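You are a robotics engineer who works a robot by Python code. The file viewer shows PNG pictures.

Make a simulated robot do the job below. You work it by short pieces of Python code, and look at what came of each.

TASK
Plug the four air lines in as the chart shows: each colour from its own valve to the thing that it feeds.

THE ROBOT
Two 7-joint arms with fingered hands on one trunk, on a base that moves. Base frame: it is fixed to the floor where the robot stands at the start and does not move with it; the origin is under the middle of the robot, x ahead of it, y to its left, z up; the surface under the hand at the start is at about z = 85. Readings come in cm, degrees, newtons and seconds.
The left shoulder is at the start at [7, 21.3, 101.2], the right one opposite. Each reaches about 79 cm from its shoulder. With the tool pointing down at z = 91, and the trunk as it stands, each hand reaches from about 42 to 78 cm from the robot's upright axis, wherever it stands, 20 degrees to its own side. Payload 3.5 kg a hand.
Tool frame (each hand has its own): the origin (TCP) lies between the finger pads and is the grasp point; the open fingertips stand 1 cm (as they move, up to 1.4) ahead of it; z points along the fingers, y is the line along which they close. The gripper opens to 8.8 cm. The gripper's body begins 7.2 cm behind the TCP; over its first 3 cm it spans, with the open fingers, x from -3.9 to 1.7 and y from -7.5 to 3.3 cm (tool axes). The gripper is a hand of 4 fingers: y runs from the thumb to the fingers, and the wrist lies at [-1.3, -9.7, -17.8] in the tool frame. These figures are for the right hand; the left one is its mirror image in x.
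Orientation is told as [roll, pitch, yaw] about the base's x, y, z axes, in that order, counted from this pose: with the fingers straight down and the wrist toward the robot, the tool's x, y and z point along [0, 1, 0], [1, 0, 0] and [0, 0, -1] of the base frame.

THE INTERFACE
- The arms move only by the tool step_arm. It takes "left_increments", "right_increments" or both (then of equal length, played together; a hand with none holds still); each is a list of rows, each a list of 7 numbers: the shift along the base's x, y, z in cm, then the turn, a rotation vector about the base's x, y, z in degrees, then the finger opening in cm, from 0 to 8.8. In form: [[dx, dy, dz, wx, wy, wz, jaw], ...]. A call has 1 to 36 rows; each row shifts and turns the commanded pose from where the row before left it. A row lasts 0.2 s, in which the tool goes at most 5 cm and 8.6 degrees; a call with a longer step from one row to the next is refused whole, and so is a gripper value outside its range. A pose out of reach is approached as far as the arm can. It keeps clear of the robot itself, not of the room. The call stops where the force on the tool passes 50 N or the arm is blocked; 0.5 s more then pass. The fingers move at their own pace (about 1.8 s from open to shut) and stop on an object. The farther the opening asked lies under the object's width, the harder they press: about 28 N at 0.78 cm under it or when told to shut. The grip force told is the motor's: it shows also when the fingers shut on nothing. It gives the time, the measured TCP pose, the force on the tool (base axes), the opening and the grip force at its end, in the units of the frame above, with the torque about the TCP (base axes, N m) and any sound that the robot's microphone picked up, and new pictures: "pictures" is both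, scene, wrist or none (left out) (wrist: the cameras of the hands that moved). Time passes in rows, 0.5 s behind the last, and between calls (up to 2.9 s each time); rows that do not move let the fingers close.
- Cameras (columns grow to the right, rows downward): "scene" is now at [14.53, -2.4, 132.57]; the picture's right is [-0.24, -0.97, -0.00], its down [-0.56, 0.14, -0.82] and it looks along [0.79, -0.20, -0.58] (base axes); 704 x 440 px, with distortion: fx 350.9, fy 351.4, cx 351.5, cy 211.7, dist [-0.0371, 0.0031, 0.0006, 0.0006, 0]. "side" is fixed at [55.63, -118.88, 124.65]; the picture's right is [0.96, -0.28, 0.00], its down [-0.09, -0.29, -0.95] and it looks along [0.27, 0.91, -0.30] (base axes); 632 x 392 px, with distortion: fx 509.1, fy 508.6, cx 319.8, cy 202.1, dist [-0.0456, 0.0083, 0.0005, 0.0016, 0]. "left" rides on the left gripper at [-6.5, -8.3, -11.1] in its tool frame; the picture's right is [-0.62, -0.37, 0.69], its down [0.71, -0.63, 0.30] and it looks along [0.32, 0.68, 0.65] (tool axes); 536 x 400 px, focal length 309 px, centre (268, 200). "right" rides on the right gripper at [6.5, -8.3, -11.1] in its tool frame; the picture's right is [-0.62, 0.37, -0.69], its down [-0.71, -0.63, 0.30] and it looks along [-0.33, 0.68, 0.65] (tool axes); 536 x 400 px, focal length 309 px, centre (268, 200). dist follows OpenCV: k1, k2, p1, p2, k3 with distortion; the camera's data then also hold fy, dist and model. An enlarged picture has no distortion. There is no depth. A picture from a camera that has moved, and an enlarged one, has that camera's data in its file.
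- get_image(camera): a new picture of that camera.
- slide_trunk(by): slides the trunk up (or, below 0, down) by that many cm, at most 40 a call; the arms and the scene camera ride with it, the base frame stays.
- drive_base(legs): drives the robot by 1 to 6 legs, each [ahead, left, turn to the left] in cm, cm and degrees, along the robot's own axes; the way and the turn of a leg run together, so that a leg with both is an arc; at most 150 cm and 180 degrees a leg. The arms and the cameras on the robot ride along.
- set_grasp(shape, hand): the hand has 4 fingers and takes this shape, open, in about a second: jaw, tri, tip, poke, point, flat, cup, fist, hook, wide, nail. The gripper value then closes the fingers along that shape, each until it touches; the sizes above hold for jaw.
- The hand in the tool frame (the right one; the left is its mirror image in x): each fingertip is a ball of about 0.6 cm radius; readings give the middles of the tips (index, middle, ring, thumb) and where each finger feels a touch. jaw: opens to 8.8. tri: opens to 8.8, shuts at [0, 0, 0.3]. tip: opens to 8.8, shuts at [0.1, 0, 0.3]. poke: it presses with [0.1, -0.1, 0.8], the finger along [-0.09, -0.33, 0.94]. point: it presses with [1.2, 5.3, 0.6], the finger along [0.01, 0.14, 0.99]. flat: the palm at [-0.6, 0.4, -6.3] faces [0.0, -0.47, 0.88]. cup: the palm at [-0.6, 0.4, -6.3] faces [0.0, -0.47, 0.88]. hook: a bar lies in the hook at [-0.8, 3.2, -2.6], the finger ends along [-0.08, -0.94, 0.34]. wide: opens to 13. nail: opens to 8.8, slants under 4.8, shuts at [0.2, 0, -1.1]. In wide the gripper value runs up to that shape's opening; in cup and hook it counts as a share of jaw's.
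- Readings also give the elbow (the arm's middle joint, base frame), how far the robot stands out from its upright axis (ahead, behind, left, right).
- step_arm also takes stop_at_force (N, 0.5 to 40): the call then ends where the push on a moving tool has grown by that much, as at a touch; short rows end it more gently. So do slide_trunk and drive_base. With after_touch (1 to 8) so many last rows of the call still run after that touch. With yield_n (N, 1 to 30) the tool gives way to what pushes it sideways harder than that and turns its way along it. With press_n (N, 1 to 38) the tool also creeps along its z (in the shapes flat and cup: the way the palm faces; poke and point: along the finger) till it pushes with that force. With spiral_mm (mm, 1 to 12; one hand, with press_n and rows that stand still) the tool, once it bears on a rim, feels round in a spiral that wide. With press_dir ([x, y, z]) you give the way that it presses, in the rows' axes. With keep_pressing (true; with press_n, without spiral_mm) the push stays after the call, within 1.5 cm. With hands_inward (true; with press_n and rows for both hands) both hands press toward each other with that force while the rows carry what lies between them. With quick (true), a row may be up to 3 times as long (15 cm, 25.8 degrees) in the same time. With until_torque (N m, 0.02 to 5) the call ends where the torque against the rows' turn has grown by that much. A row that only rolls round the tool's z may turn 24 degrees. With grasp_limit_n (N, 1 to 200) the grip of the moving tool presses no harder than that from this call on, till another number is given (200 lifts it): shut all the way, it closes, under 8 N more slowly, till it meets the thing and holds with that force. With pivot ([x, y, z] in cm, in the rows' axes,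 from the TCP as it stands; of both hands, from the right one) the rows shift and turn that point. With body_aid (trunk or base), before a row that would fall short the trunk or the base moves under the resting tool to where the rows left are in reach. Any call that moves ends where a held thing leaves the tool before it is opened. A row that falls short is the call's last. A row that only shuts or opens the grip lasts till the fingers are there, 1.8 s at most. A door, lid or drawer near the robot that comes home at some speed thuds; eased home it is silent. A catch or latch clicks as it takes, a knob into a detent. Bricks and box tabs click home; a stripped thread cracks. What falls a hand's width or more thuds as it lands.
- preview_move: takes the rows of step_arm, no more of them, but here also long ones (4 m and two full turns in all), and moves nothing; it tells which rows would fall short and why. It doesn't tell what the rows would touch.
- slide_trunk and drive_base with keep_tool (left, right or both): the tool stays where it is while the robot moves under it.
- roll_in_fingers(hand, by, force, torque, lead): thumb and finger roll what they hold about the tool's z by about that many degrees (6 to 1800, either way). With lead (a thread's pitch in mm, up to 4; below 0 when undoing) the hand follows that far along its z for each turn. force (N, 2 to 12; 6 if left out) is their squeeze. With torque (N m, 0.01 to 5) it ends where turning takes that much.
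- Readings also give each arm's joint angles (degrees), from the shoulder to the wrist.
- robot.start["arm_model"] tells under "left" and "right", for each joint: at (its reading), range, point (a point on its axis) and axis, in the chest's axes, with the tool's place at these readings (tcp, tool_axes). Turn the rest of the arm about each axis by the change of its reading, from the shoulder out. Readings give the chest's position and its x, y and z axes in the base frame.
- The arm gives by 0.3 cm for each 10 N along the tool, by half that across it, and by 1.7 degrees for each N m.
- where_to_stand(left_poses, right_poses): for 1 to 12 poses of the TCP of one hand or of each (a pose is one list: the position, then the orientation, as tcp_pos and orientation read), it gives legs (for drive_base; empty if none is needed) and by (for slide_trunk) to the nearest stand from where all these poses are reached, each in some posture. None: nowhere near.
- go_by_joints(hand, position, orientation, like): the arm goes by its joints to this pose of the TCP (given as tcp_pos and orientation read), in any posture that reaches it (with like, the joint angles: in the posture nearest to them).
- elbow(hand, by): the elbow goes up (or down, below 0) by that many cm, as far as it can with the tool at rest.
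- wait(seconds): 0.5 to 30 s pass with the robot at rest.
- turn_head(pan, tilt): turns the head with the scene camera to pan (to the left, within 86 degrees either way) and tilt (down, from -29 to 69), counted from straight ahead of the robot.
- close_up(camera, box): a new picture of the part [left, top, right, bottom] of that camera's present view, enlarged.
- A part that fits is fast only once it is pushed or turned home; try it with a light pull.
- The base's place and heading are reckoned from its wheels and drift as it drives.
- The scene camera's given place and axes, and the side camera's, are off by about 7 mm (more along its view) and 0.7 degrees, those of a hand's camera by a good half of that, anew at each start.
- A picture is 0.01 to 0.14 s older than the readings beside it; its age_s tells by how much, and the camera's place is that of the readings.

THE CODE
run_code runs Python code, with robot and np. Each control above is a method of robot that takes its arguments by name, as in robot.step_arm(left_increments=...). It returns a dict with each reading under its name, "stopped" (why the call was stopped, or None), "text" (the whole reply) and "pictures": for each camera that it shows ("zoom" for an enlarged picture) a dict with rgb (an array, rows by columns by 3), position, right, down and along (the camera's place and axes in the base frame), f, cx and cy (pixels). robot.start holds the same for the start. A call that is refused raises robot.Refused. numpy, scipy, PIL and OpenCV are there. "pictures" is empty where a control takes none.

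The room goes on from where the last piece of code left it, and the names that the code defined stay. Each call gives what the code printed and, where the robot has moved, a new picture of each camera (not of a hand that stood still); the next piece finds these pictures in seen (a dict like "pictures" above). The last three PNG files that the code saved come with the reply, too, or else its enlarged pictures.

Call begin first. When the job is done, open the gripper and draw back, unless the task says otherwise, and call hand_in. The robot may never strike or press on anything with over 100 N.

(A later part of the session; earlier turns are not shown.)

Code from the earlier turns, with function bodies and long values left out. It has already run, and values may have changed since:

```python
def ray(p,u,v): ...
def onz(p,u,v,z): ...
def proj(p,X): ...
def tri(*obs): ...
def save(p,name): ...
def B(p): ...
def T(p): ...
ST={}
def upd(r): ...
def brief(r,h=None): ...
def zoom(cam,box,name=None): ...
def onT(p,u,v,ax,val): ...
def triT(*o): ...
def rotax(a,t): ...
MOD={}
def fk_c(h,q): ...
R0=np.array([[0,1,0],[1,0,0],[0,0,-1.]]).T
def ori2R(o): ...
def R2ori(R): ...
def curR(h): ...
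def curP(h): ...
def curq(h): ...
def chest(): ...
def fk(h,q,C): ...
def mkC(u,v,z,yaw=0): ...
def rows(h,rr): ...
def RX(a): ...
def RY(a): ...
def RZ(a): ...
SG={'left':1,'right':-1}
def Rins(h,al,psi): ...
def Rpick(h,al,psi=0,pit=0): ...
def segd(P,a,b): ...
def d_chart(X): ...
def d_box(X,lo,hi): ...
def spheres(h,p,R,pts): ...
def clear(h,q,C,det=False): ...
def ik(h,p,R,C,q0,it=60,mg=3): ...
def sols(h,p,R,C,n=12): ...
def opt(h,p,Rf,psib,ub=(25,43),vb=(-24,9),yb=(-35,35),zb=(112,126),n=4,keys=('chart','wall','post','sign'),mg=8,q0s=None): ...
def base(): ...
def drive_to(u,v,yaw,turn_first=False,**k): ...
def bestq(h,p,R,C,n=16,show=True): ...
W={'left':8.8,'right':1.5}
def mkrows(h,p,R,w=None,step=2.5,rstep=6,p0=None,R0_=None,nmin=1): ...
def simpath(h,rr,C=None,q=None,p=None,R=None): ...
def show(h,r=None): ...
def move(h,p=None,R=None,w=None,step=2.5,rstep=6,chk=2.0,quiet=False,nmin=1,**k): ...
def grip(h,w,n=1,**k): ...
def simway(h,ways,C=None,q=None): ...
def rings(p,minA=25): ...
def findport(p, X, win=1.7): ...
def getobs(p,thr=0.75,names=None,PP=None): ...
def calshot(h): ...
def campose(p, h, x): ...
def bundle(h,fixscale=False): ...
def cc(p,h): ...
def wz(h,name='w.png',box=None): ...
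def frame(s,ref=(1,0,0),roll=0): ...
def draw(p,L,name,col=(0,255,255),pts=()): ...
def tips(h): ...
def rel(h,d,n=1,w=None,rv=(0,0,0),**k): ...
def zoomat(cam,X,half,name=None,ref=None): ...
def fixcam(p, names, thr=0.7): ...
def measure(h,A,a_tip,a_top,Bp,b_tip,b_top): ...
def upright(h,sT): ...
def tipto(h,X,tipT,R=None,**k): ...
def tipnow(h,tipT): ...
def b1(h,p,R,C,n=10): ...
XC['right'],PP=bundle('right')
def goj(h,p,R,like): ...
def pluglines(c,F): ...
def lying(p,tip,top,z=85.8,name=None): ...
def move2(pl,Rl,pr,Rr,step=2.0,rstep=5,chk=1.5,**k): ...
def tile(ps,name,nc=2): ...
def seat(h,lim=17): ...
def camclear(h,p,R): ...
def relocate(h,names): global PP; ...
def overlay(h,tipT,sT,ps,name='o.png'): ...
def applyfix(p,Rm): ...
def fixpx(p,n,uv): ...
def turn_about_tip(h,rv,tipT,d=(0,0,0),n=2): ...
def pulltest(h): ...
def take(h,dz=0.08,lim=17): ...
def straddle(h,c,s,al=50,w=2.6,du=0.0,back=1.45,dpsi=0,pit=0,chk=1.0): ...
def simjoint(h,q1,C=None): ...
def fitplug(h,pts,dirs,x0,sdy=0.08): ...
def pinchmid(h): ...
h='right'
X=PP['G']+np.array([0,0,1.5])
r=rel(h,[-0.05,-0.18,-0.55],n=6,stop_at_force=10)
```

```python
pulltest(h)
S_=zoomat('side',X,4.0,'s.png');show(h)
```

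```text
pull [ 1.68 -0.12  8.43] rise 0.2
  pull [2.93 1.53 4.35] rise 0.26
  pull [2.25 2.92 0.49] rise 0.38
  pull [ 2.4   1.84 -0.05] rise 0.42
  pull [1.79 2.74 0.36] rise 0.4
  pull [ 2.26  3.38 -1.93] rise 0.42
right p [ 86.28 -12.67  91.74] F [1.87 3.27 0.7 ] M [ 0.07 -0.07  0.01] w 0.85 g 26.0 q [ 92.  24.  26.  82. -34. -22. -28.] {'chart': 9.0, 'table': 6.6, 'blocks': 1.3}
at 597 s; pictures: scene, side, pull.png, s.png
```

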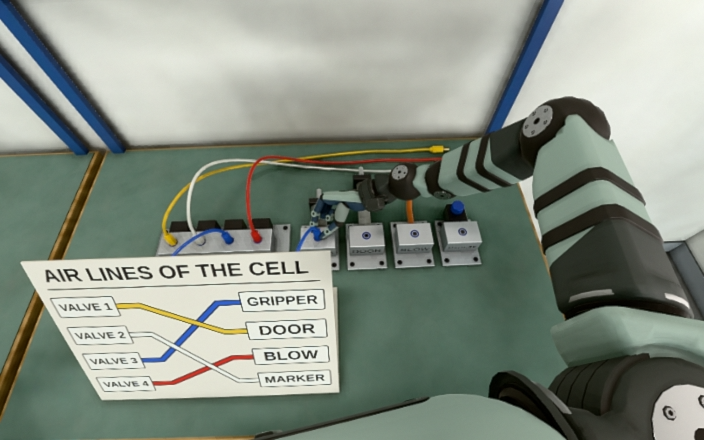

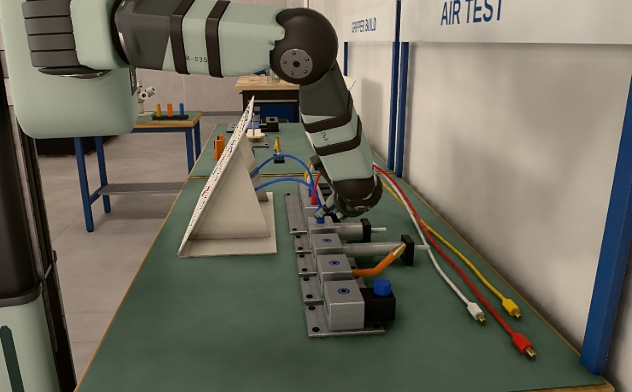

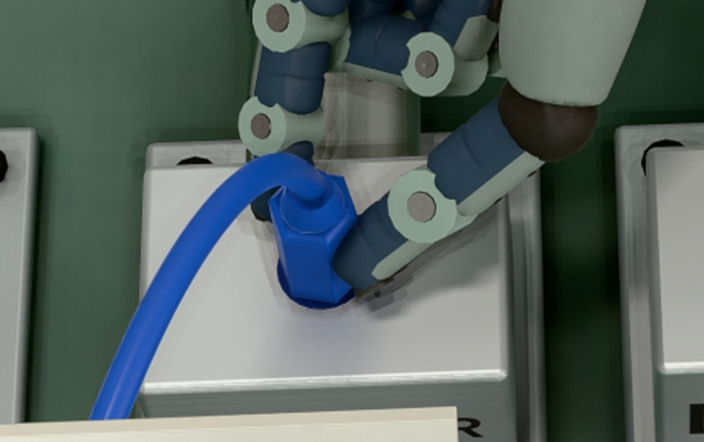

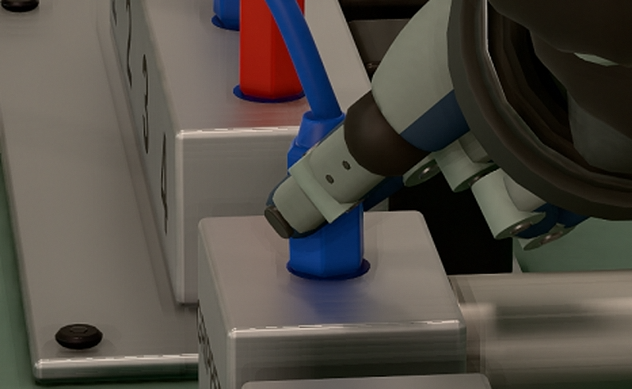

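```python
rel(h,[0.08,0.12,0.15],n=1)
pulltest(h)
S_=zoomat('side',X,4.0,'s.png');show(h)
```

```text
right p [ 86.36 -12.61  91.75] F [ 2.6   1.98 -1.7 ] M [ 0.06 -0.08  0.01] w 0.85 g 26.0 q [ 92.  23.  26.  82. -34. -22. -28.] {'chart': 8.9, 'table': 6.7, 'blocks': 1.4}
  > right_touch: [[0.14, 0.64, 0.35], -, -, [0.26, -0.86, 0.26]]
  > right joints allow a turn about the tool's z of: [150.0, -50.0]
  pull [ 1.37  0.78 -2.75] rise 0.84
  pull [2.6  1.3  0.26] rise 1.1
  pull [ 0.22  0.08 -0.1 ] rise 1.15
  pull [ 0.24  0.13 -0.54] rise 1.46
  pull [ 0.01  0.06 -0.05] rise 1.73
  pull [ 0.32 -0.24 -0.04] rise 1.87
right p [ 86.34 -12.38  93.04] F [ 0.27  0.76 -0.2 ] M [-0.02  0.04  0.  ] w 0.0 g 26.0 q [ 94.  24.  26.  84. -33. -22. -28.] {'chart': 8.8, 'table': 7.9, 'blocks': 2.6}
at 607 s; pictures: scene, right, side, pull.png, s.png
```

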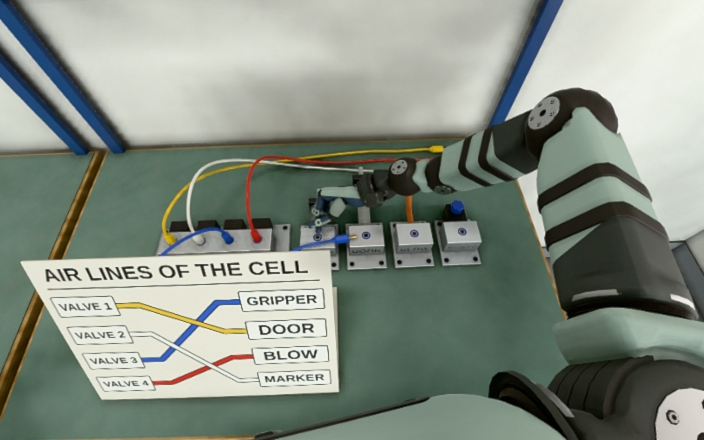

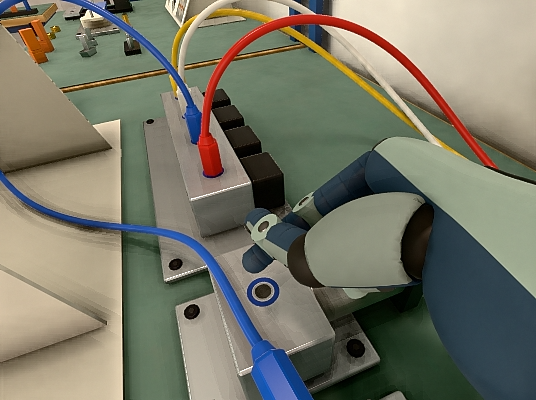

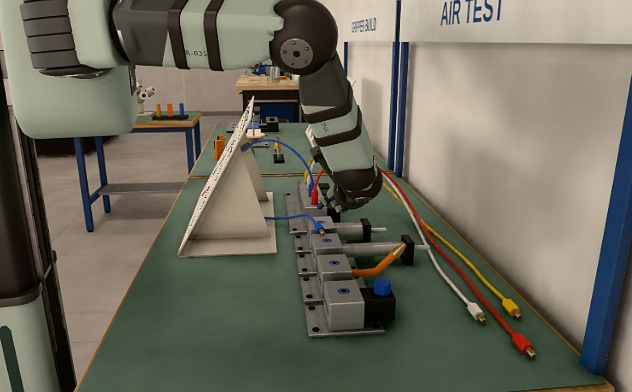

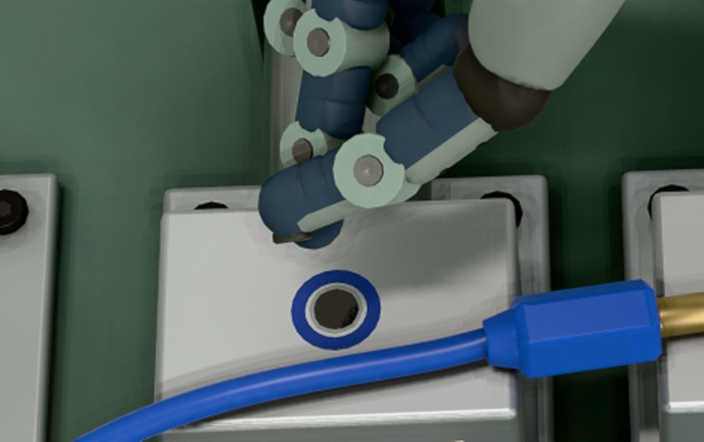

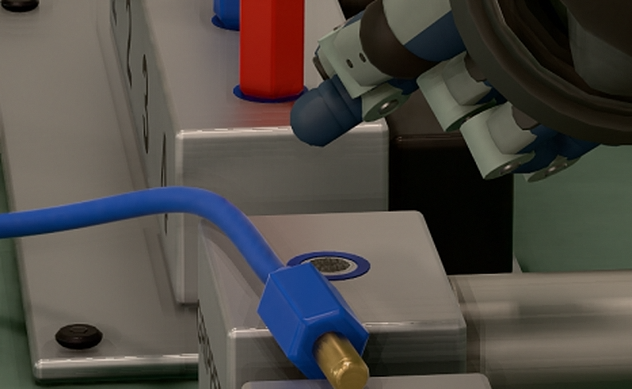

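```python
r=grip(h,3.0,3,grasp_limit_n=17)
rel(h,[0.5,-0.3,3.0],n=4,stop_at_force=5)
Xp=np.array([84.6,-17.3,90.8])
S_=zoomat('side',Xp,4.0,'s.png');C_=zoomat('scene',Xp,4.0,'c.png')
Wf=cc(robot.get_image(camera=h)['pictures'][h],h);print(proj(Wf,B(Xp)))
```

```text
right p [ 86.93 -12.79  96.26] F [-0.03 -0.41 -0.1 ] M [-0.03 -0.02  0.  ] w 3.07 g 0.0 q [100.  25.  26.  88. -32. -23. -26.] {'chart': 10.0, 'table': 11.0, 'blocks': 5.7}
  > right joints allow a turn about the tool's z of: [160.0, -50.0]
[260.62 410.4 ]
at 610 s; pictures: scene, right, side, s.png, c.png
```

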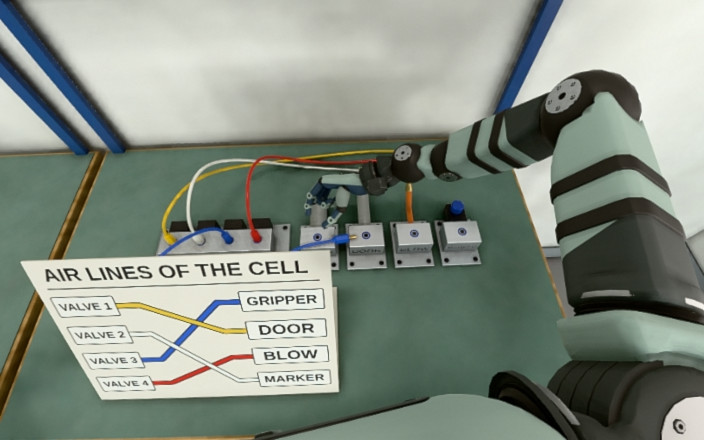

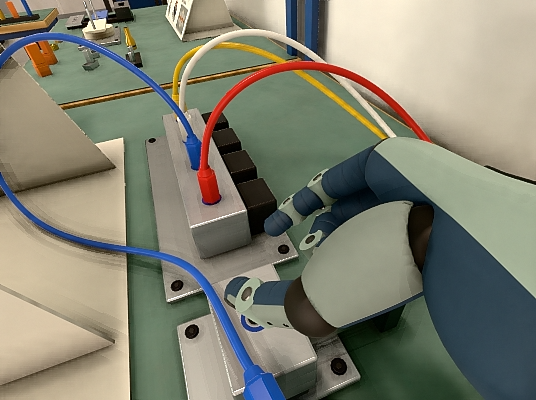

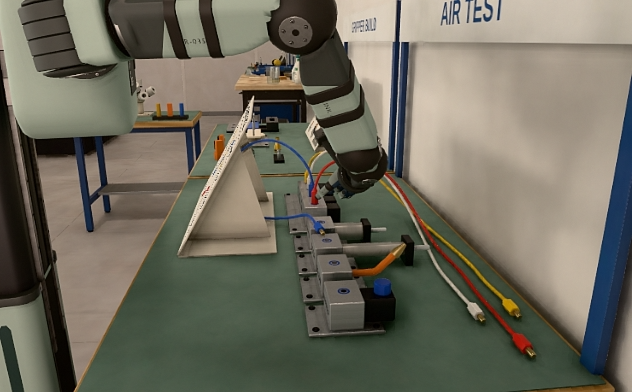

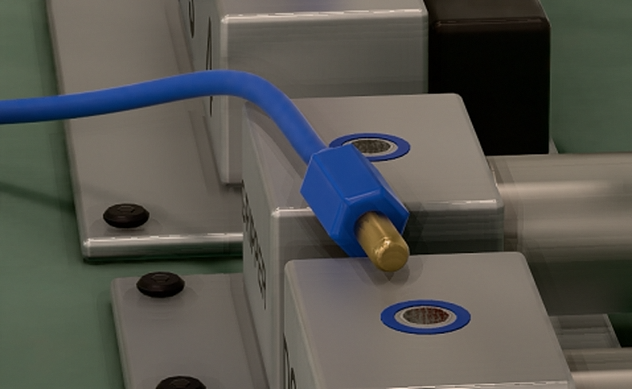

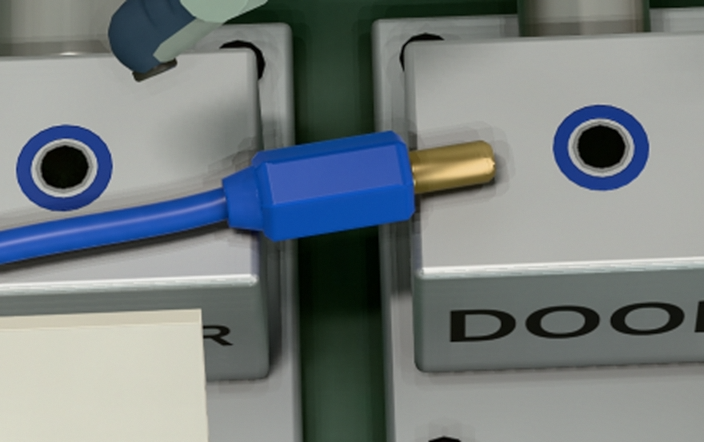

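```python
Cf=fixpx(C_,'G',(65,168));print(onT(Cf,601,147,2,90.1))
Sf=fixpx(S_,'G',(369,146));print(onT(Sf,425,316,2,90.1))
t,e1=triT((Cf,494,162),(Sf,393,256));u,e2=triT((Cf,227,203),(Sf,325,168));print(t,e1,u,e2,np.linalg.norm(t-u))
c_b,s_b=lying(Cf,(495,162),(226,203),z=90.45,name='l.png')
print(SG, R0)
```

```text
[ 86.08 -22.41  90.1 ]
[ 86.  -22.3  90.1]
[ 85.58 -20.37  90.63] [0.01, 0.01] [ 84.79 -15.45  90.77] [0.04, 0.04] 4.989689817649958
tip [ 85.66 -20.4   90.45] top [ 85.   -15.42  90.45] len 5.03 dir -82.4 hexfront [ 85.45 -18.8   90.45]
{'left': 1, 'right': -1} [[ 0.  1.  0.]
 [ 1.  0.  0.]
 [ 0.  0. -1.]]
at 610 s; pictures: l.png
```

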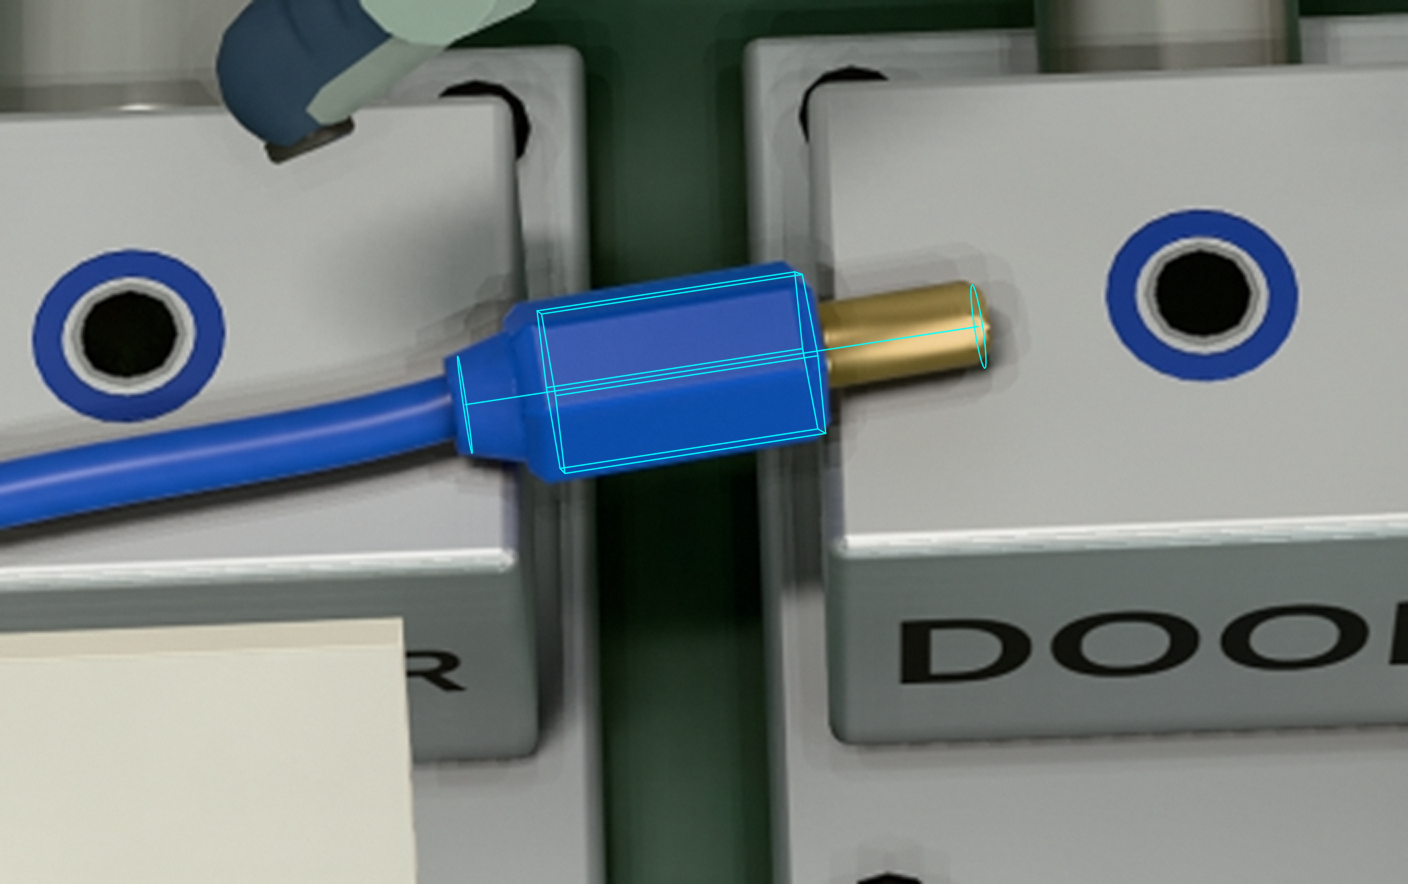

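```python
s_b=(t-u)/np.linalg.norm(t-u);s_b[2]=0;s_b/=np.linalg.norm(s_b)
gb=np.array([85.14,-17.6,90.7]);psb=np.degrees(np.arctan2(s_b[1],s_b[0]))+90;print(psb,base(),chest())
C0=chest()
for al in (50,60):
  for pit in (0,15,30):
    R=Rpick(h,al,psb,pit)
    for name,C in (('here',C0),('v-10',mkC(C0[0][0],C0[0][1]+8,126,10)),('v0',mkC(C0[0][0],C0[0][1]+18,126,10)),('y30',mkC(C0[0][0]+1,C0[0][1],126,30)),('v-10y30',mkC(C0[0][0]+1,C0[0][1]+8,126,30))):
        so=sols(h,gb,R,C,n=6)
        if so: print(al,pit,name,so[0][1].round(0),{k:v for k,v in so[0][2].items() if v[0]<8})
print(MOD[h]['lim'].T)
```

```text
9.209529681097749 (np.float64(39.87726311842723), np.float64(-18.225325406799282), np.float64(9.8)) (array([ 40.11, -18.2 , 126.  ]), array([[ 0.99, -0.17,  0.  ],
       [ 0.17,  0.99,  0.  ],
       [-0.  , -0.  ,  1.  ]]))
50 0 v-10 [102. -20.  33. 105.  79.  18.  24.] {'chart': (-6.4, 12), 'table': (7.0, 20), 'blocks': (1.7, 20)}
50 0 v0 [106. -20.  15. 120.  63.  27.  33.] {'chart': (-6.2, 10), 'table': (7.0, 20), 'blocks': (1.7, 20)}
50 0 y30 [103. -17.  29. 111.  77.   6.  39.] {'chart': (-6.1, 12), 'table': (7.0, 20), 'blocks': (1.7, 20)}
50 0 v-10y30 [105. -20.  15. 125.  65.  14.  51.] {'chart': (-6.4, 12), 'table': (7.0, 20), 'blocks': (1.7, 20)}
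50 15 here [ 98. -20.  45.  81.  81.   5.  -7.] {'chart': (-4.3, 10), 'table': (6.2, 20), 'blocks': (0.9, 20)}
50 15 v-10 [100.  -7.  43.  99.  80.  14.  -1.] {'chart': (-3.4, 10), 'table': (6.1, 20), 'blocks': (0.8, 20)}
50 15 v0 [100.  11.  41. 112.  81.  27.  -2.] {'chart': (-2.4, 15), 'table': (6.1, 20), 'blocks': (0.8, 20)}
50 15 y30 [103.  -2.  38. 107.  78.   5.  16.] {'chart': (-4.5, 10), 'table': (6.1, 20), 'blocks': (0.8, 20)}
50 15 v-10y30 [102.  10.  35. 120.  80.  16.  21.] {'chart': (-3.5, 10), 'table': (6.1, 20), 'blocks': (0.8, 20)}
50 30 here [ 97. -20.  43.  70.  77. -10. -25.] {'chart': (-0.2, 15), 'table': (5.2, 20), 'blocks': (-0.1, 20)}
50 30 v-10 [106. -12.  34.  92.  64.  -7. -15.] {'chart': (-0.2, 15), 'table': (5.2, 20), 'blocks': (-0.1, 20)}
50 30 v0 [116. -20.   4. 109.  29.  -4.  -5.] {'chart': (-0.2, 15), 'table': (5.2, 20), 'blocks': (-0.1, 20)}
50 30 y30 [108.  -2.  31. 101.  64. -10.  -0.] {'chart': (-0.2, 15), 'table': (5.2, 20), 'blocks': (-0.1, 20)}
50 30 v-10y30 [117. -20.  -2. 117.  22.  -7.  13.] {'chart': (-0.2, 15), 'table': (5.2, 20), 'blocks': (-0.1, 20)}
60 0 here [  34.   14.  120.  104.   29.  112. -108.] {'chart': (-4.5, 11), 'table': (7.3, 20), 'blocks': (2.0, 20)}
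60 0 v-10 [110. -20.  27. 113.  63.  21.  29.] {'chart': (-5.5, 12), 'table': (7.3, 20), 'blocks': (2.0, 20)}
60 0 v0 [112. -20.   8. 125.  46.  34.  32.] {'chart': (-6.2, 10), 'table': (7.3, 20), 'blocks': (2.0, 20)}
60 0 y30 [111. -20.  22. 119.  61.  11.  48.] {'chart': (-5.8, 12), 'table': (7.3, 20), 'blocks': (2.0, 20)}
60 0 v-10y30 [105.  -5.  22. 130.  73.  27.  53.] {'chart': (-5.7, 12), 'table': (7.3, 20), 'blocks': (2.0, 20)}
60 15 here [97. -9. 54. 88. 81. 13. -5.] {'chart': (-1.4, 15), 'table': (6.4, 20), 'blocks': (1.1, 20)}
60 15 v-10 [106.  -2.  41. 105.  68.  14.   2.] {'chart': (-1.4, 15), 'table': (6.4, 20), 'blocks': (1.1, 20)}
60 15 v0 [119. -17.   5. 119.  28.  17.   9.] {'chart': (-1.4, 15), 'table': (6.4, 20), 'blocks': (1.1, 20)}
60 15 y30 [102.  10.  45. 112.  80.  13.  18.] {'chart': (-1.7, 10), 'table': (6.4, 20), 'blocks': (1.1, 20)}
60 15 v-10y30 [106.  19.  35. 125.  74.  22.  20.] {'chart': (-1.4, 15), 'table': (6.4, 20), 'blocks': (1.1, 20)}
60 30 here [ 99. -11.  48.  77.  73.  -7. -20.] {'chart': (1.3, 15), 'table': (5.5, 20), 'blocks': (0.2, 20)}
60 30 v-10 [117. -20.  15.  99.  32. -15.  -0.] {'chart': (1.3, 15), 'table': (5.5, 20), 'blocks': (0.2, 20)}
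60 30 v0 [107.  17.  38. 106.  63.   8. -22.] {'chart': (1.3, 15), 'table': (5.5, 20), 'blocks': (0.2, 20)}
60 30 y30 [119. -20.   3. 109.  18. -15.  19.] {'chart': (1.3, 15), 'table': (5.5, 20), 'blocks': (0.2, 20)}
60 30 v-10y30 [119. -20. -10. 120.   7.  -3.  16.] {'chart': (1.3, 15), 'table': (5.5, 20), 'blocks': (0.2, 20)}
[[ -66.  -23. -147.    2.  -84. -115. -172.]
 [ 170.  147.  147.  144.   84.  115.  172.]]
at 610 s; pictures: none, as the robot has not moved
```

```python
Rb=Rpick(h,57,0,30)
so=sols(h,gb,Rb,C0,n=8)
for x in so[:4]: print(x[1].round(0),x[2])
ways=[([90,-20,100],curR(h)),([91,-22,100],Rpick(h,90,15,30)),([89,-19,98],Rpick(h,60,0,30)),(gb+np.array([1,0,3.5]),Rb),(gb,Rb)]
q=simway(h,ways)
r=robot.preview_move(**rows(h,[x for x in mkrows(h,ways[0][0],ways[0][1],None,10,30)]+[x for x in mkrows(h,ways[1][0],ways[1][1],None,10,30,p0=np.array(ways[0][0],float),R0_=ways[0][1])]+[x for x in mkrows(h,ways[2][0],ways[2][1],None,10,30,p0=np.array(ways[1][0],float),R0_=ways[1][1])]+[x for x in mkrows(h,ways[4][0],ways[4][1],None,10,30,p0=np.array(ways[2][0],float),R0_=ways[2][1])]));print(r['text'])
```

```text
[ 95. -13.  51.  67.  81.  -8. -21.] {'chart': (2.8, 15), 'table': (5.4, 20), 'wall': (24.3, 18), 'blocks': (0.1, 20), 'sign': (26.2, 10), 'post': (41.8, 4)}
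[ 95. -13.  51.  67.  81.  -8. -21.] {'chart': (2.8, 15), 'table': (5.4, 20), 'wall': (24.3, 18), 'blocks': (0.1, 20), 'sign': (26.2, 10), 'post': (41.8, 4)}
[103. -20.  35.  73.  64. -22. -10.] {'chart': (1.8, 10), 'table': (5.4, 20), 'wall': (24.3, 18), 'blocks': (0.1, 20), 'sign': (27.6, 11), 'post': (44.4, 18)}
[103. -20.  35.  73.  64. -22. -10.] {'chart': (1.8, 10), 'table': (5.4, 20), 'wall': (24.3, 18), 'blocks': (0.1, 20), 'sign': (27.6, 11), 'post': (44.4, 18)}
[ 90. -20. 100.] e 0 [105.  33.  22.  84. -34. -36. -24.] {'chart': (11.6, 19), 'table': (11.9, 21), 'blocks': (6.6, 21)}
[ 91. -22. 100.] e 0 [129.  -3.  13.  94.   9. -28.  -0.] {'chart': (11.7, 15), 'blocks': (9.7, 21)}
[ 89. -19.  98.] e 0 [118. -20.  25.  79.  49. -35.  -7.] {'chart': (8.0, 10), 'blocks': (7.5, 20)}
[ 86.14 -17.6   94.2 ] e 0 [109. -20.  35.  75.  63. -27. -11.] {'chart': (3.7, 10), 'table': (8.9, 20), 'blocks': (3.6, 20)}
[ 85.14 -17.6   90.7 ] e 0 [103. -20.  35.  73.  64. -22. -10.] {'chart': (1.8, 10), 'table': (5.4, 20), 'blocks': (0.1, 20)}
every row is in reach
right fingertips at the last pose, as now bent (base frame): [[82.4, -32.4, 89.4], [82.6, -30.7, 94.1], [82.8, -31.6, 95.3], [78.8, -31.7, 91.7]]
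at 610 s; pictures: scene, side
```

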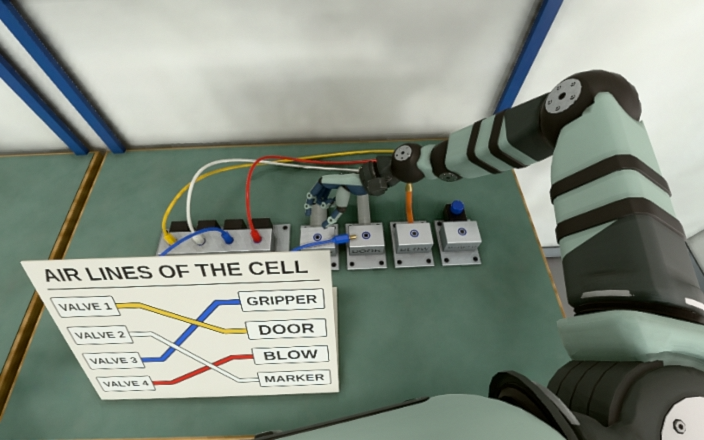

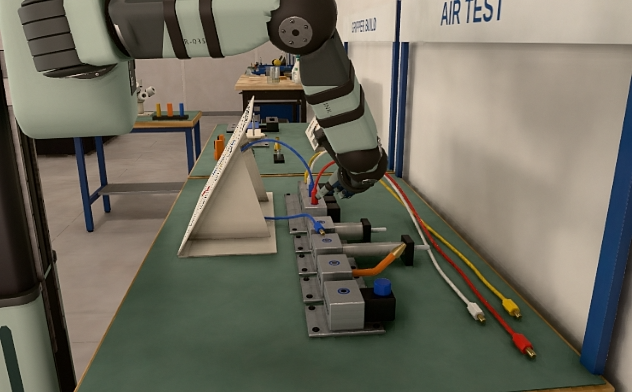

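```python
Ri=Rins(h,52,48);pi_=np.array([86.3,-12.6,92])
for (bu,bv,yaw) in [(40,-18,10),(40,-18,25),(41,-18,35),(40,-10,10),(41,-10,25),(41,-3,10),(41,-3,25),(41,5,10)]:
    C=mkC(bu+0.2,bv,126,yaw);out=[]
    for p_,R_ in((gb,Rb),(pi_,Ri)):
        so=sols(h,p_,R_,C,n=10)
        so=[x for x in so if x[1][0]>60]
        cl=[(round(float(clear(h,x[1],C)['chart'][:14].min()),1),x[1].round(0)) for x in so]
        cl.sort(key=lambda x:x[0])
        out.append((cl[0],cl[-1]) if cl else None)
    print((bu,bv,yaw),'\n  pick',out[0],'\n  ins',out[1])
```

```text
(40, -18, 10) 
  pick ((1.7, array([104., -20.,  34.,  75.,  63., -22.,  -9.])), (3.5, array([ 95., -12.,  52.,  68.,  81.,  -8., -20.]))) 
  ins ((13.3, array([ 89.,  28.,  35.,  83., -25., -26., -34.])), (13.3, array([ 85.,  33.,  46.,  84., -13., -27., -41.])))
(40, -18, 25) 
  pick ((2.1, array([116., -20.,   8.,  99.,  27., -25.,  18.])), (4.1, array([98.,  9., 52., 90., 81., -3., -6.]))) 
  ins ((13.2, array([ 85.,  57.,  48.,  97., -10., -22., -49.])), (13.3, array([ 95.,  48.,  25.,  96., -28., -20., -40.])))
(41, -18, 35) 
  pick ((3.0, array([118., -20.,  -4., 111.,  13., -19.,  28.])), (4.4, array([ 99.,  23.,  50., 104.,  81.,  -0.,   4.]))) 
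  ins ((13.2, array([103.,  45.,  -6., 102., -56., -11., -35.])), (13.3, array([101.,  64.,  17., 105., -28., -18., -47.])))
(40, -10, 10) 
  pick ((2.2, array([115., -20.,  16.,  95.,  37., -20.,   4.])), (4.6, array([ 96.,   4.,  54.,  86.,  81.,   1., -17.]))) 
  ins ((12.8, array([ 92.,  10., -16.,  73., -78.,  -9.,  -8.])), (13.3, array([ 76.,  49.,  66.,  86.,   9., -35., -59.])))
(41, -10, 25) 
  pick ((3.3, array([118., -13.,   4., 112.,  26., -12.,  16.])), (5.0, array([100.,  23.,  49., 107.,  80.,   5.,  -2.]))) 
  ins ((13.3, array([ 94.,  67.,  33., 100., -14., -30., -53.])), (13.3, array([101.,  58.,  15.,  99., -30., -28., -46.])))
(41, -3, 10) 
  pick ((3.1, array([118., -18.,   6., 106.,  25., -12.,   6.])), (4.9, array([103.,  13.,  45., 101.,  73.,   4., -14.]))) 
  ins ((10.4, array([ 92.,  20., -17.,  73., -81., -17., -13.])), (13.3, array([ 70.,  59.,  77.,  86.,  21., -41., -71.])))
(41, -3, 25) 
  pick ((4.1, array([116., -20., -16., 120.,   4.,  -3.,  16.])), (5.3, array([110.,  28.,  32., 116.,  67.,   7.,  -3.]))) 
  ins ((9.2, array([ 96.,  39., -23.,  86., -81., -19., -26.])), (13.3, array([ 60.,  81.,  79.,  97.,  11., -40., -70.])))
(41, 5, 10) 
  pick ((4.0, array([116., -20., -13., 112.,   8.,  -4.,   3.])), (6.0, array([101.,  30.,  47., 106.,  77.,  14., -23.]))) 
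  ins ((8.2, array([ 90.,  36.,  -8.,  66., -78., -34., -15.])), (12.8, array([ 87.,  61.,  45.,  81.,  -3., -54., -62.])))
at 610 s; pictures: none, as the robot has not moved
```

```python
move(h,[91,-21,102],curR(h),stop_at_force=8)
move(h,[92,-24,102],Rpick(h,90,15,30),stop_at_force=8)
r=drive_to(40.5,-10,25,keep_tool='right');show(h,r);show('left')
r=robot.turn_head(pan=-32,tilt=58);upd(r)
```

```text
right p [ 90.78 -20.88 102.17] F [ 0.45 -0.23 -0.1 ] M [ 0.   -0.01  0.03] w 3.07 g 0.1 q [109.  35.  21.  85. -34. -38. -23.] {'blocks': 11.8}
  > right joints allow a turn about the tool's z of: [160.0, -50.0]
right p [ 92.24 -24.21 101.87] F [-0.54  0.21 -0.4 ] M [ 0.06 -0.04  0.  ] w 3.07 g 0.1 q [132.  -2.  10.  94.   7. -30.  -2.] {}
  > right joints allow a turn about the tool's z of: [50.0, -80.0]
drive None [40.12 -9.9  25.2 ]
right p [ 92.16 -23.97 101.9 ] F [-0.11 -1.14  0.5 ] M [-0.    0.02  0.  ] w 3.07 g 0.1 q [144.  19. -15. 114.   5. -20. -15.] {}
left p [ 49.28  43.25 124.16] F [ 0.   -0.61 -0.7 ] M [ 0.   -0.02  0.03] w 3.19 g 0.0 q [ 46. 122. 124.  94.  17. -78. -39.] {}
at 624 s; pictures: scene, right, left, side
```

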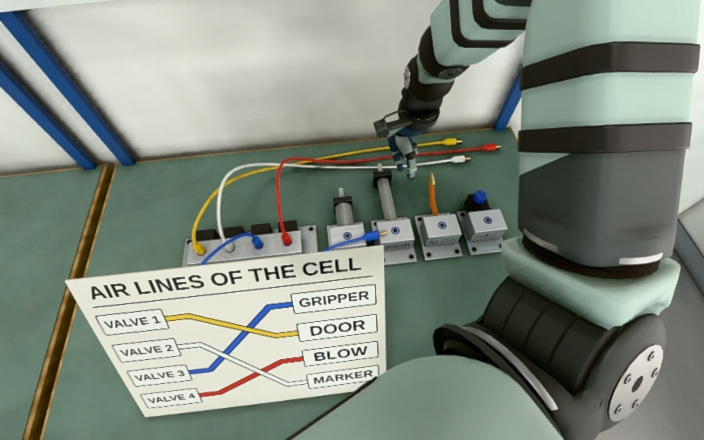

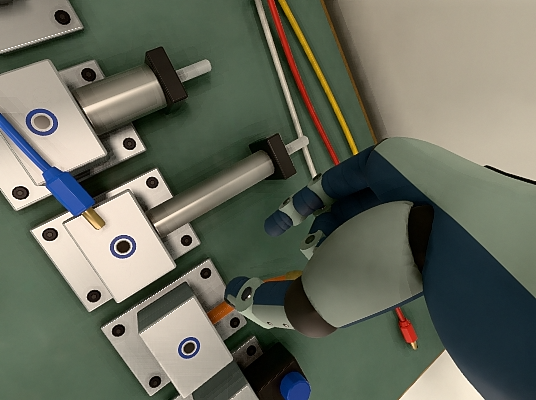

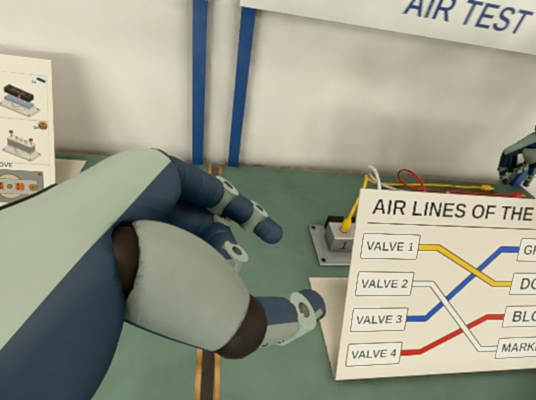

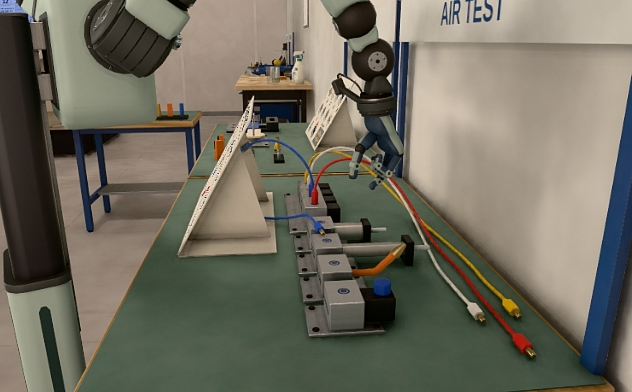

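```python
PPold={k:v.copy() for k,v in PP.items()}
relocate(h,['G','D','B'])
sh=PP['G']-PPold['G'];print(sh)
gb2=gb+sh
Rb=Rpick(h,57,0,32)
simway(h,[([89,-20,99],Rpick(h,65,0,30)),(gb2+np.array([2,0,3.5]),Rb),(gb2,Rb)])
move(h,[89,-20,99],Rpick(h,65,0,30),stop_at_force=6)
move(h,gb2+np.array([2,0,3.5]),Rb,w=2.8,step=1.5,rstep=3,stop_at_force=5)
Wp=wz(h,'w.png',[106,120,326,340])
```

```text
G [ 85.96 -12.18  90.1 ] 0.81
   D [ 85.92 -22.16  90.1 ] 0.94
   B [ 85.89 -32.16  90.1 ] 0.91
shift [0.05 0.31 0.  ]
[-0.08  0.28  0.  ]
[ 89. -20.  99.] e 0 [134.  -3.  -2. 115.  19. -18.   5.] {'chart': (8.8, 15), 'blocks': (8.6, 20)}
[ 87.06 -17.32  94.2 ] e 0 [124. -11.   2. 110.  23. -19.  10.] {'chart': (5.5, 15), 'table': (8.7, 20), 'blocks': (3.4, 20)}
[ 85.06 -17.32  90.7 ] e 0 [118. -12.   3. 110.  24. -15.  14.] {'chart': (3.0, 15), 'table': (5.2, 20), 'blocks': (-0.1, 20)}
right p [ 89.14 -20.08  98.99] F [-0.95 -0.37  0.8 ] M [0.02 0.   0.02] w 3.07 g 0.0 q [134.  -3.  -2. 116.  19. -17.   5.] {'chart': 8.6, 'blocks': 8.6}
  > right joints allow a turn about the tool's z of: [90.0, -130.0]
right p [ 86.56 -17.33  94.1 ] F [ 0.   0.  -0.8] M [-0.01  0.02 -0.01] w 2.87 g 0.0 q [124. -11.   2. 111.  23. -19.  11.] {'chart': 5.1, 'table': 8.9, 'blocks': 3.6}
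  > right joints allow a turn about the tool's z of: [30.0, -130.0]
at 629 s; pictures: scene, right, side, w.png
```

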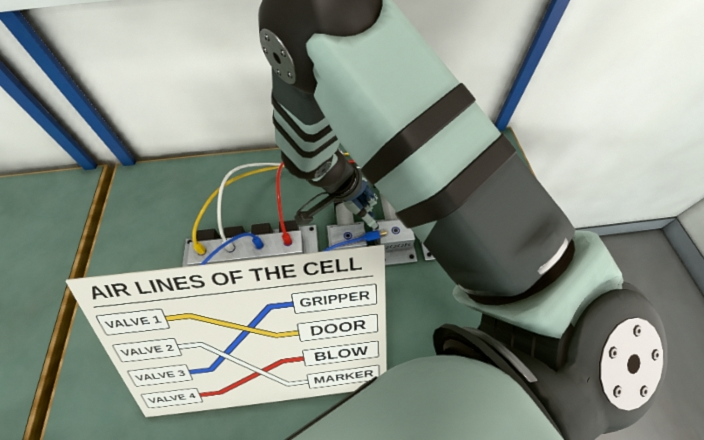

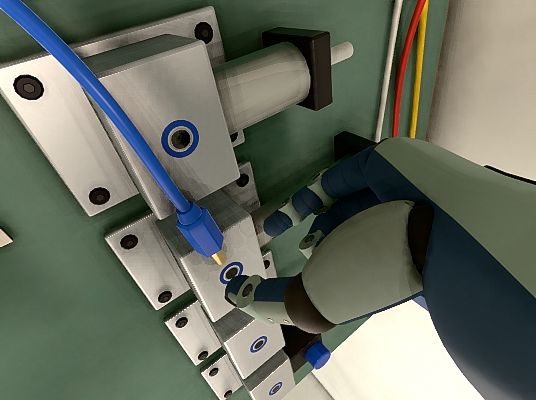

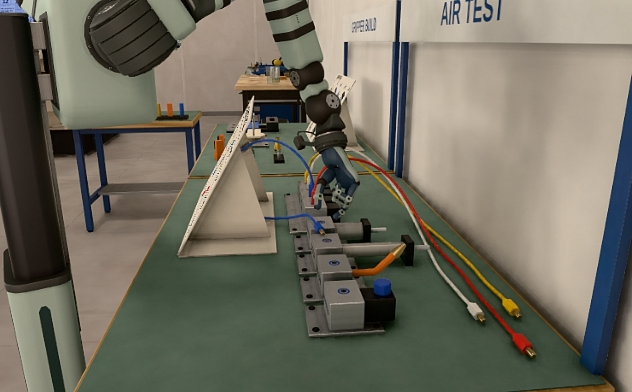

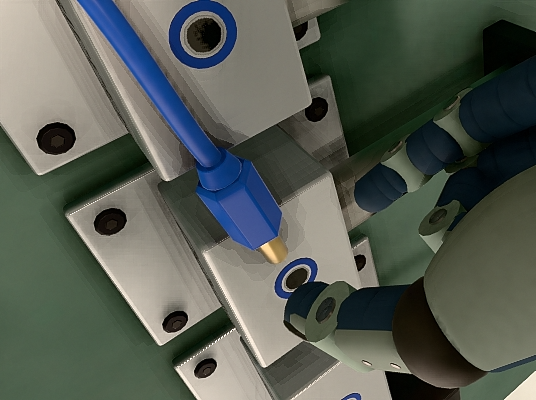

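```python
c2,s2=lying(Wp,(277,258),(210,163),z=90.7)
print(onT(Wp,203,35,2,90.1),onT(Wp,296,279,2,90.1))
nb=np.array([np.sin(np.radians(32)),0,np.cos(np.radians(32))])
pm=np.array([0.05,-0.08,0.3])
tgt=gb2+np.array([-0.02,0.1,0])-Rb@pm;print(tgt)
move(h,tgt+1.8*nb,Rb,step=0.6,rstep=3,stop_at_force=4)
Wp=wz(h,'w.png',[161,170,321,330]);S_=zoomat('side',gb2+[0,0,1],4.0,'s.png');C_=zoomat('scene',gb2,4.0,'c.png');print(tips(h))
```

```text
tip [ 85.32 -20.1   90.7 ] top [ 84.6  -15.43  90.7 ] len 4.73 dir -81.3 hexfront [ 85.09 -18.65  90.7 ]
[ 85.84 -12.28  90.1 ] [ 85.81 -22.26  90.1 ]
[ 85.25 -17.1   90.89]
right p [ 86.59 -17.15  92.34] F [ 1.17 -0.3   0.7 ] M [-0.    0.01 -0.01] w 2.87 g 0.0 q [121. -12.   2. 110.  23. -17.  11.] {'chart': 4.6, 'table': 7.1, 'blocks': 1.8}
  > right joints allow a turn about the tool's z of: [30.0, -130.0]
[array([ 88.19, -17.3 ,  91.11]), array([ 84.59, -17.25,  93.21])]
at 630 s; pictures: scene, right, side, w.png, s.png, c.png
```

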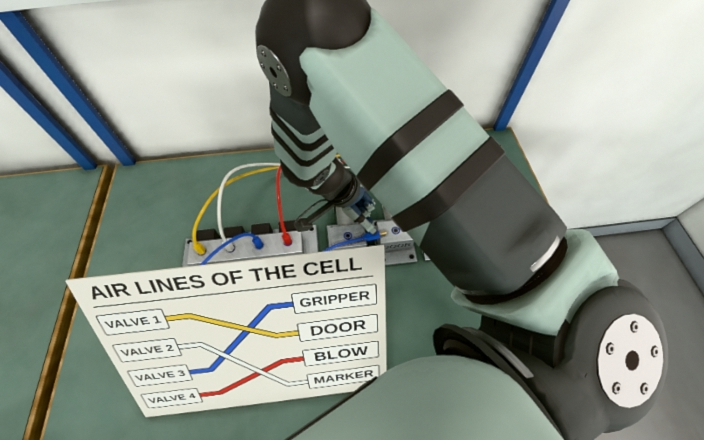

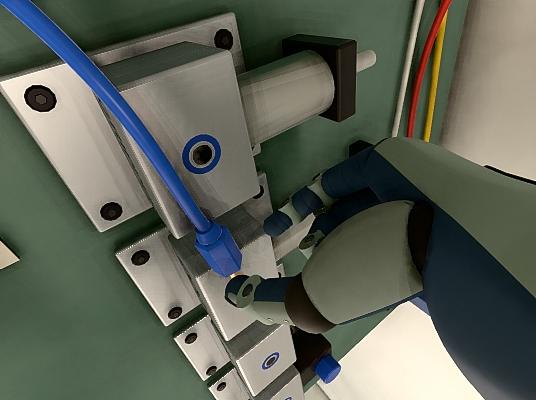

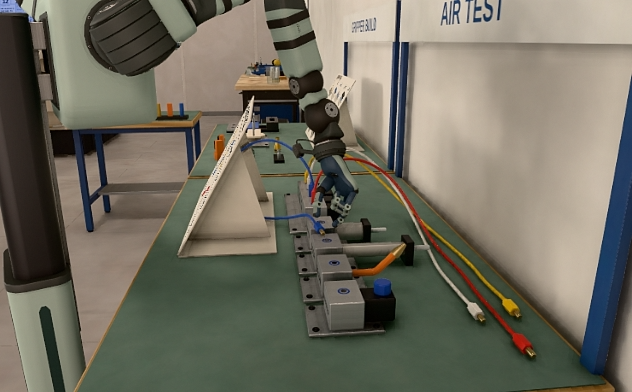

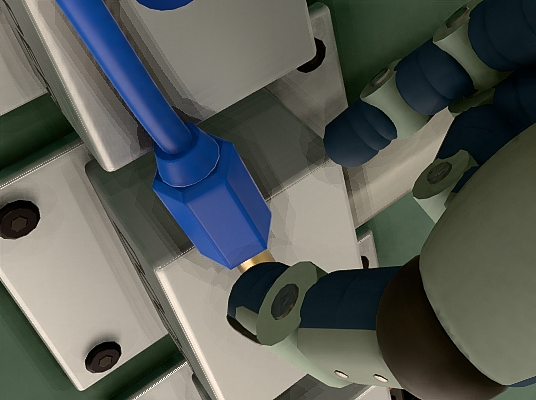

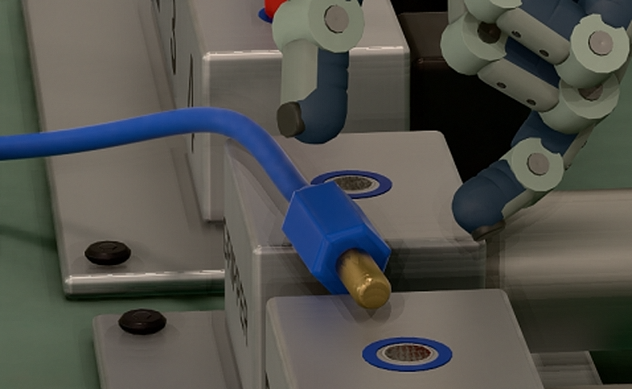

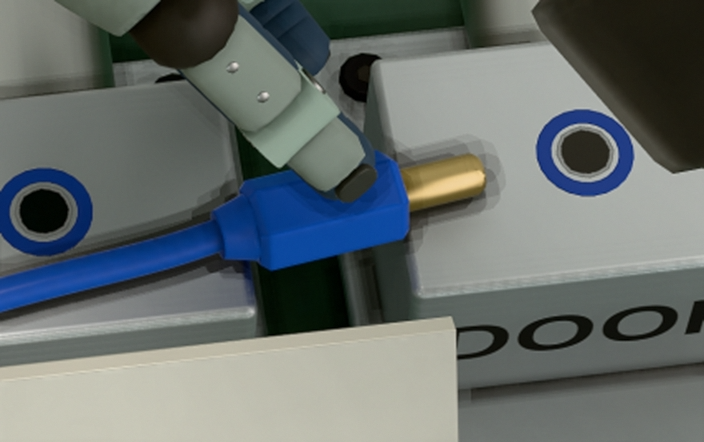

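```python
gb3=np.array([84.92,-17.25,90.72]);tgt=gb3-Rb@pm
move(h,tgt+0.6*nb,Rb,step=0.3,rstep=3,stop_at_force=3)
print(tgt,curP(h)-tgt)
move(h,tgt,Rb,step=0.15,rstep=3,stop_at_force=3)
print(tgt,curP(h)-tgt)
Wp=wz(h,'w.png',[161,170,321,330]);S_=zoomat('side',gb2+[0,0,1],4.0,'s.png');C_=zoomat('scene',gb2,4.0,'c.png');print(tips(h))
```

```text
right p [ 85.37 -16.96  91.75] F [-0.44 -0.38  0.3 ] M [-0.02  0.04  0.01] w 2.87 g 0.0 q [120. -10.   6. 111.  28. -15.  12.] {'chart': 3.2, 'table': 6.2, 'blocks': 0.9}
  > right joints allow a turn about the tool's z of: [40.0, -170.0]
[ 85.14 -17.13  90.91] [0.23 0.17 0.84]
right p [ 85.25 -17.01  90.97] F [-0.34 -0.36  1.4 ] M [-0.01 -0.06 -0.03] w 2.41 g 0.1 q [118. -10.   6. 110.  28. -14.  12.] {'chart': 3.2, 'table': 5.6, 'blocks': 0.3}
  STOPPED stopped in row 6 (right hand): the force on the tool changed by as much as was asked; the commanded pose now lies on the row's line, as far along as the tool got
  > right_touch: [[0.54, 2.93, -1.48], -, -, -]
  > right joints allow a turn about the tool's z of: [70.0, -170.0]
  > stopped in row 6 (right hand): the force on the tool changed by as much as was asked; the commanded pose now lies on the row's line, as far along as the tool got
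[ 85.14 -17.13  90.91] [0.12 0.12 0.06]
[array([ 86.72, -17.24,  89.58]), array([ 83.25, -17.1 ,  91.84])]
at 634 s; pictures: scene, right, side, w.png, s.png, c.png
```

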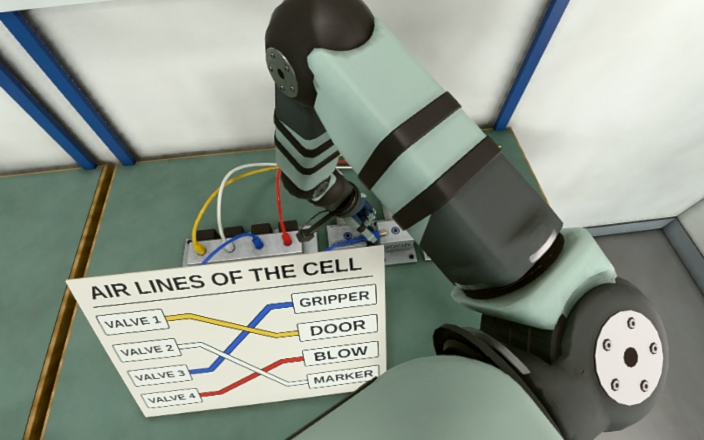

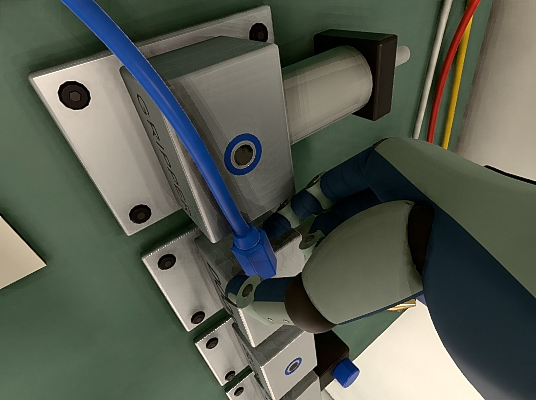

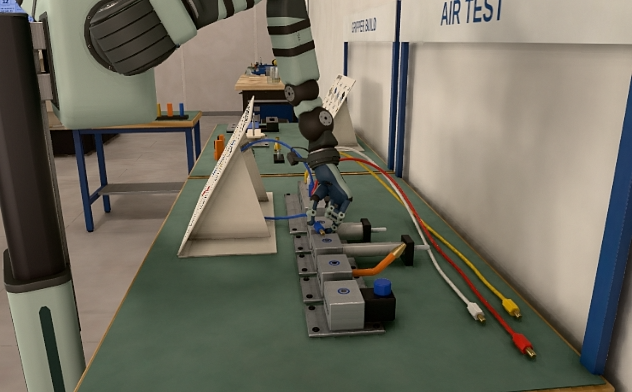

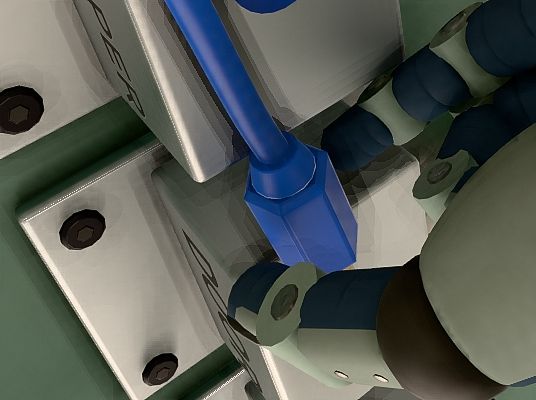

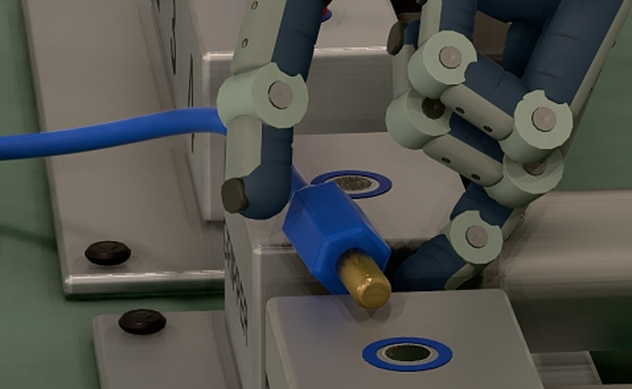

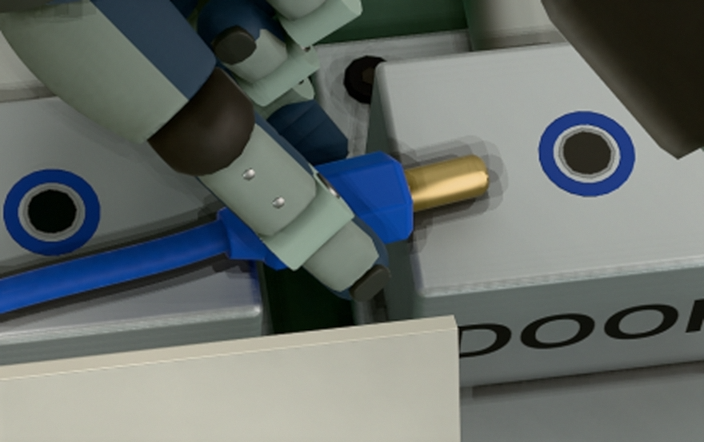

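```python
W[h]=2.4
r=grip(h,0,3,grasp_limit_n=17);show(h,r);print(ST[h+'_fingertips'])
Wp=wz(h,'w.png',[161,170,321,330]);S_=zoomat('side',gb2+[0,0,1],4.0,'s.png');C_=zoomat('scene',gb2,4.0,'c.png');print(tips(h))
```

```text
right p [ 85.23 -16.98  90.95] F [ 0.6  -0.51  0.1 ] M [ 0.01  0.01 -0.02] w 0.79 g 16.9 q [118. -10.   6. 110.  28. -14.  12.] {'chart': 3.1, 'table': 5.5, 'blocks': 0.2}
  > left_mean force: [-0.08, 0.2, 0.03]
  > right_mean force: [0.0, -0.11, 0.05]
  > right_touch: [[0.11, 0.59, 0.45], -, -, [0.0, -0.88, 0.19]]
  > right joints allow a turn about the tool's z of: [70.0, -170.0]
[[0.07, 0.92, 0.44], [-0.74, -0.3, -4.62], [-2.11, -0.64, -5.19], [-0.03, -1.28, 0.18]]
[array([ 85.79, -17.16,  90.12]), array([ 84.07, -17.1 ,  91.51])]
at 636 s; pictures: scene, right, side, w.png, s.png, c.png
```

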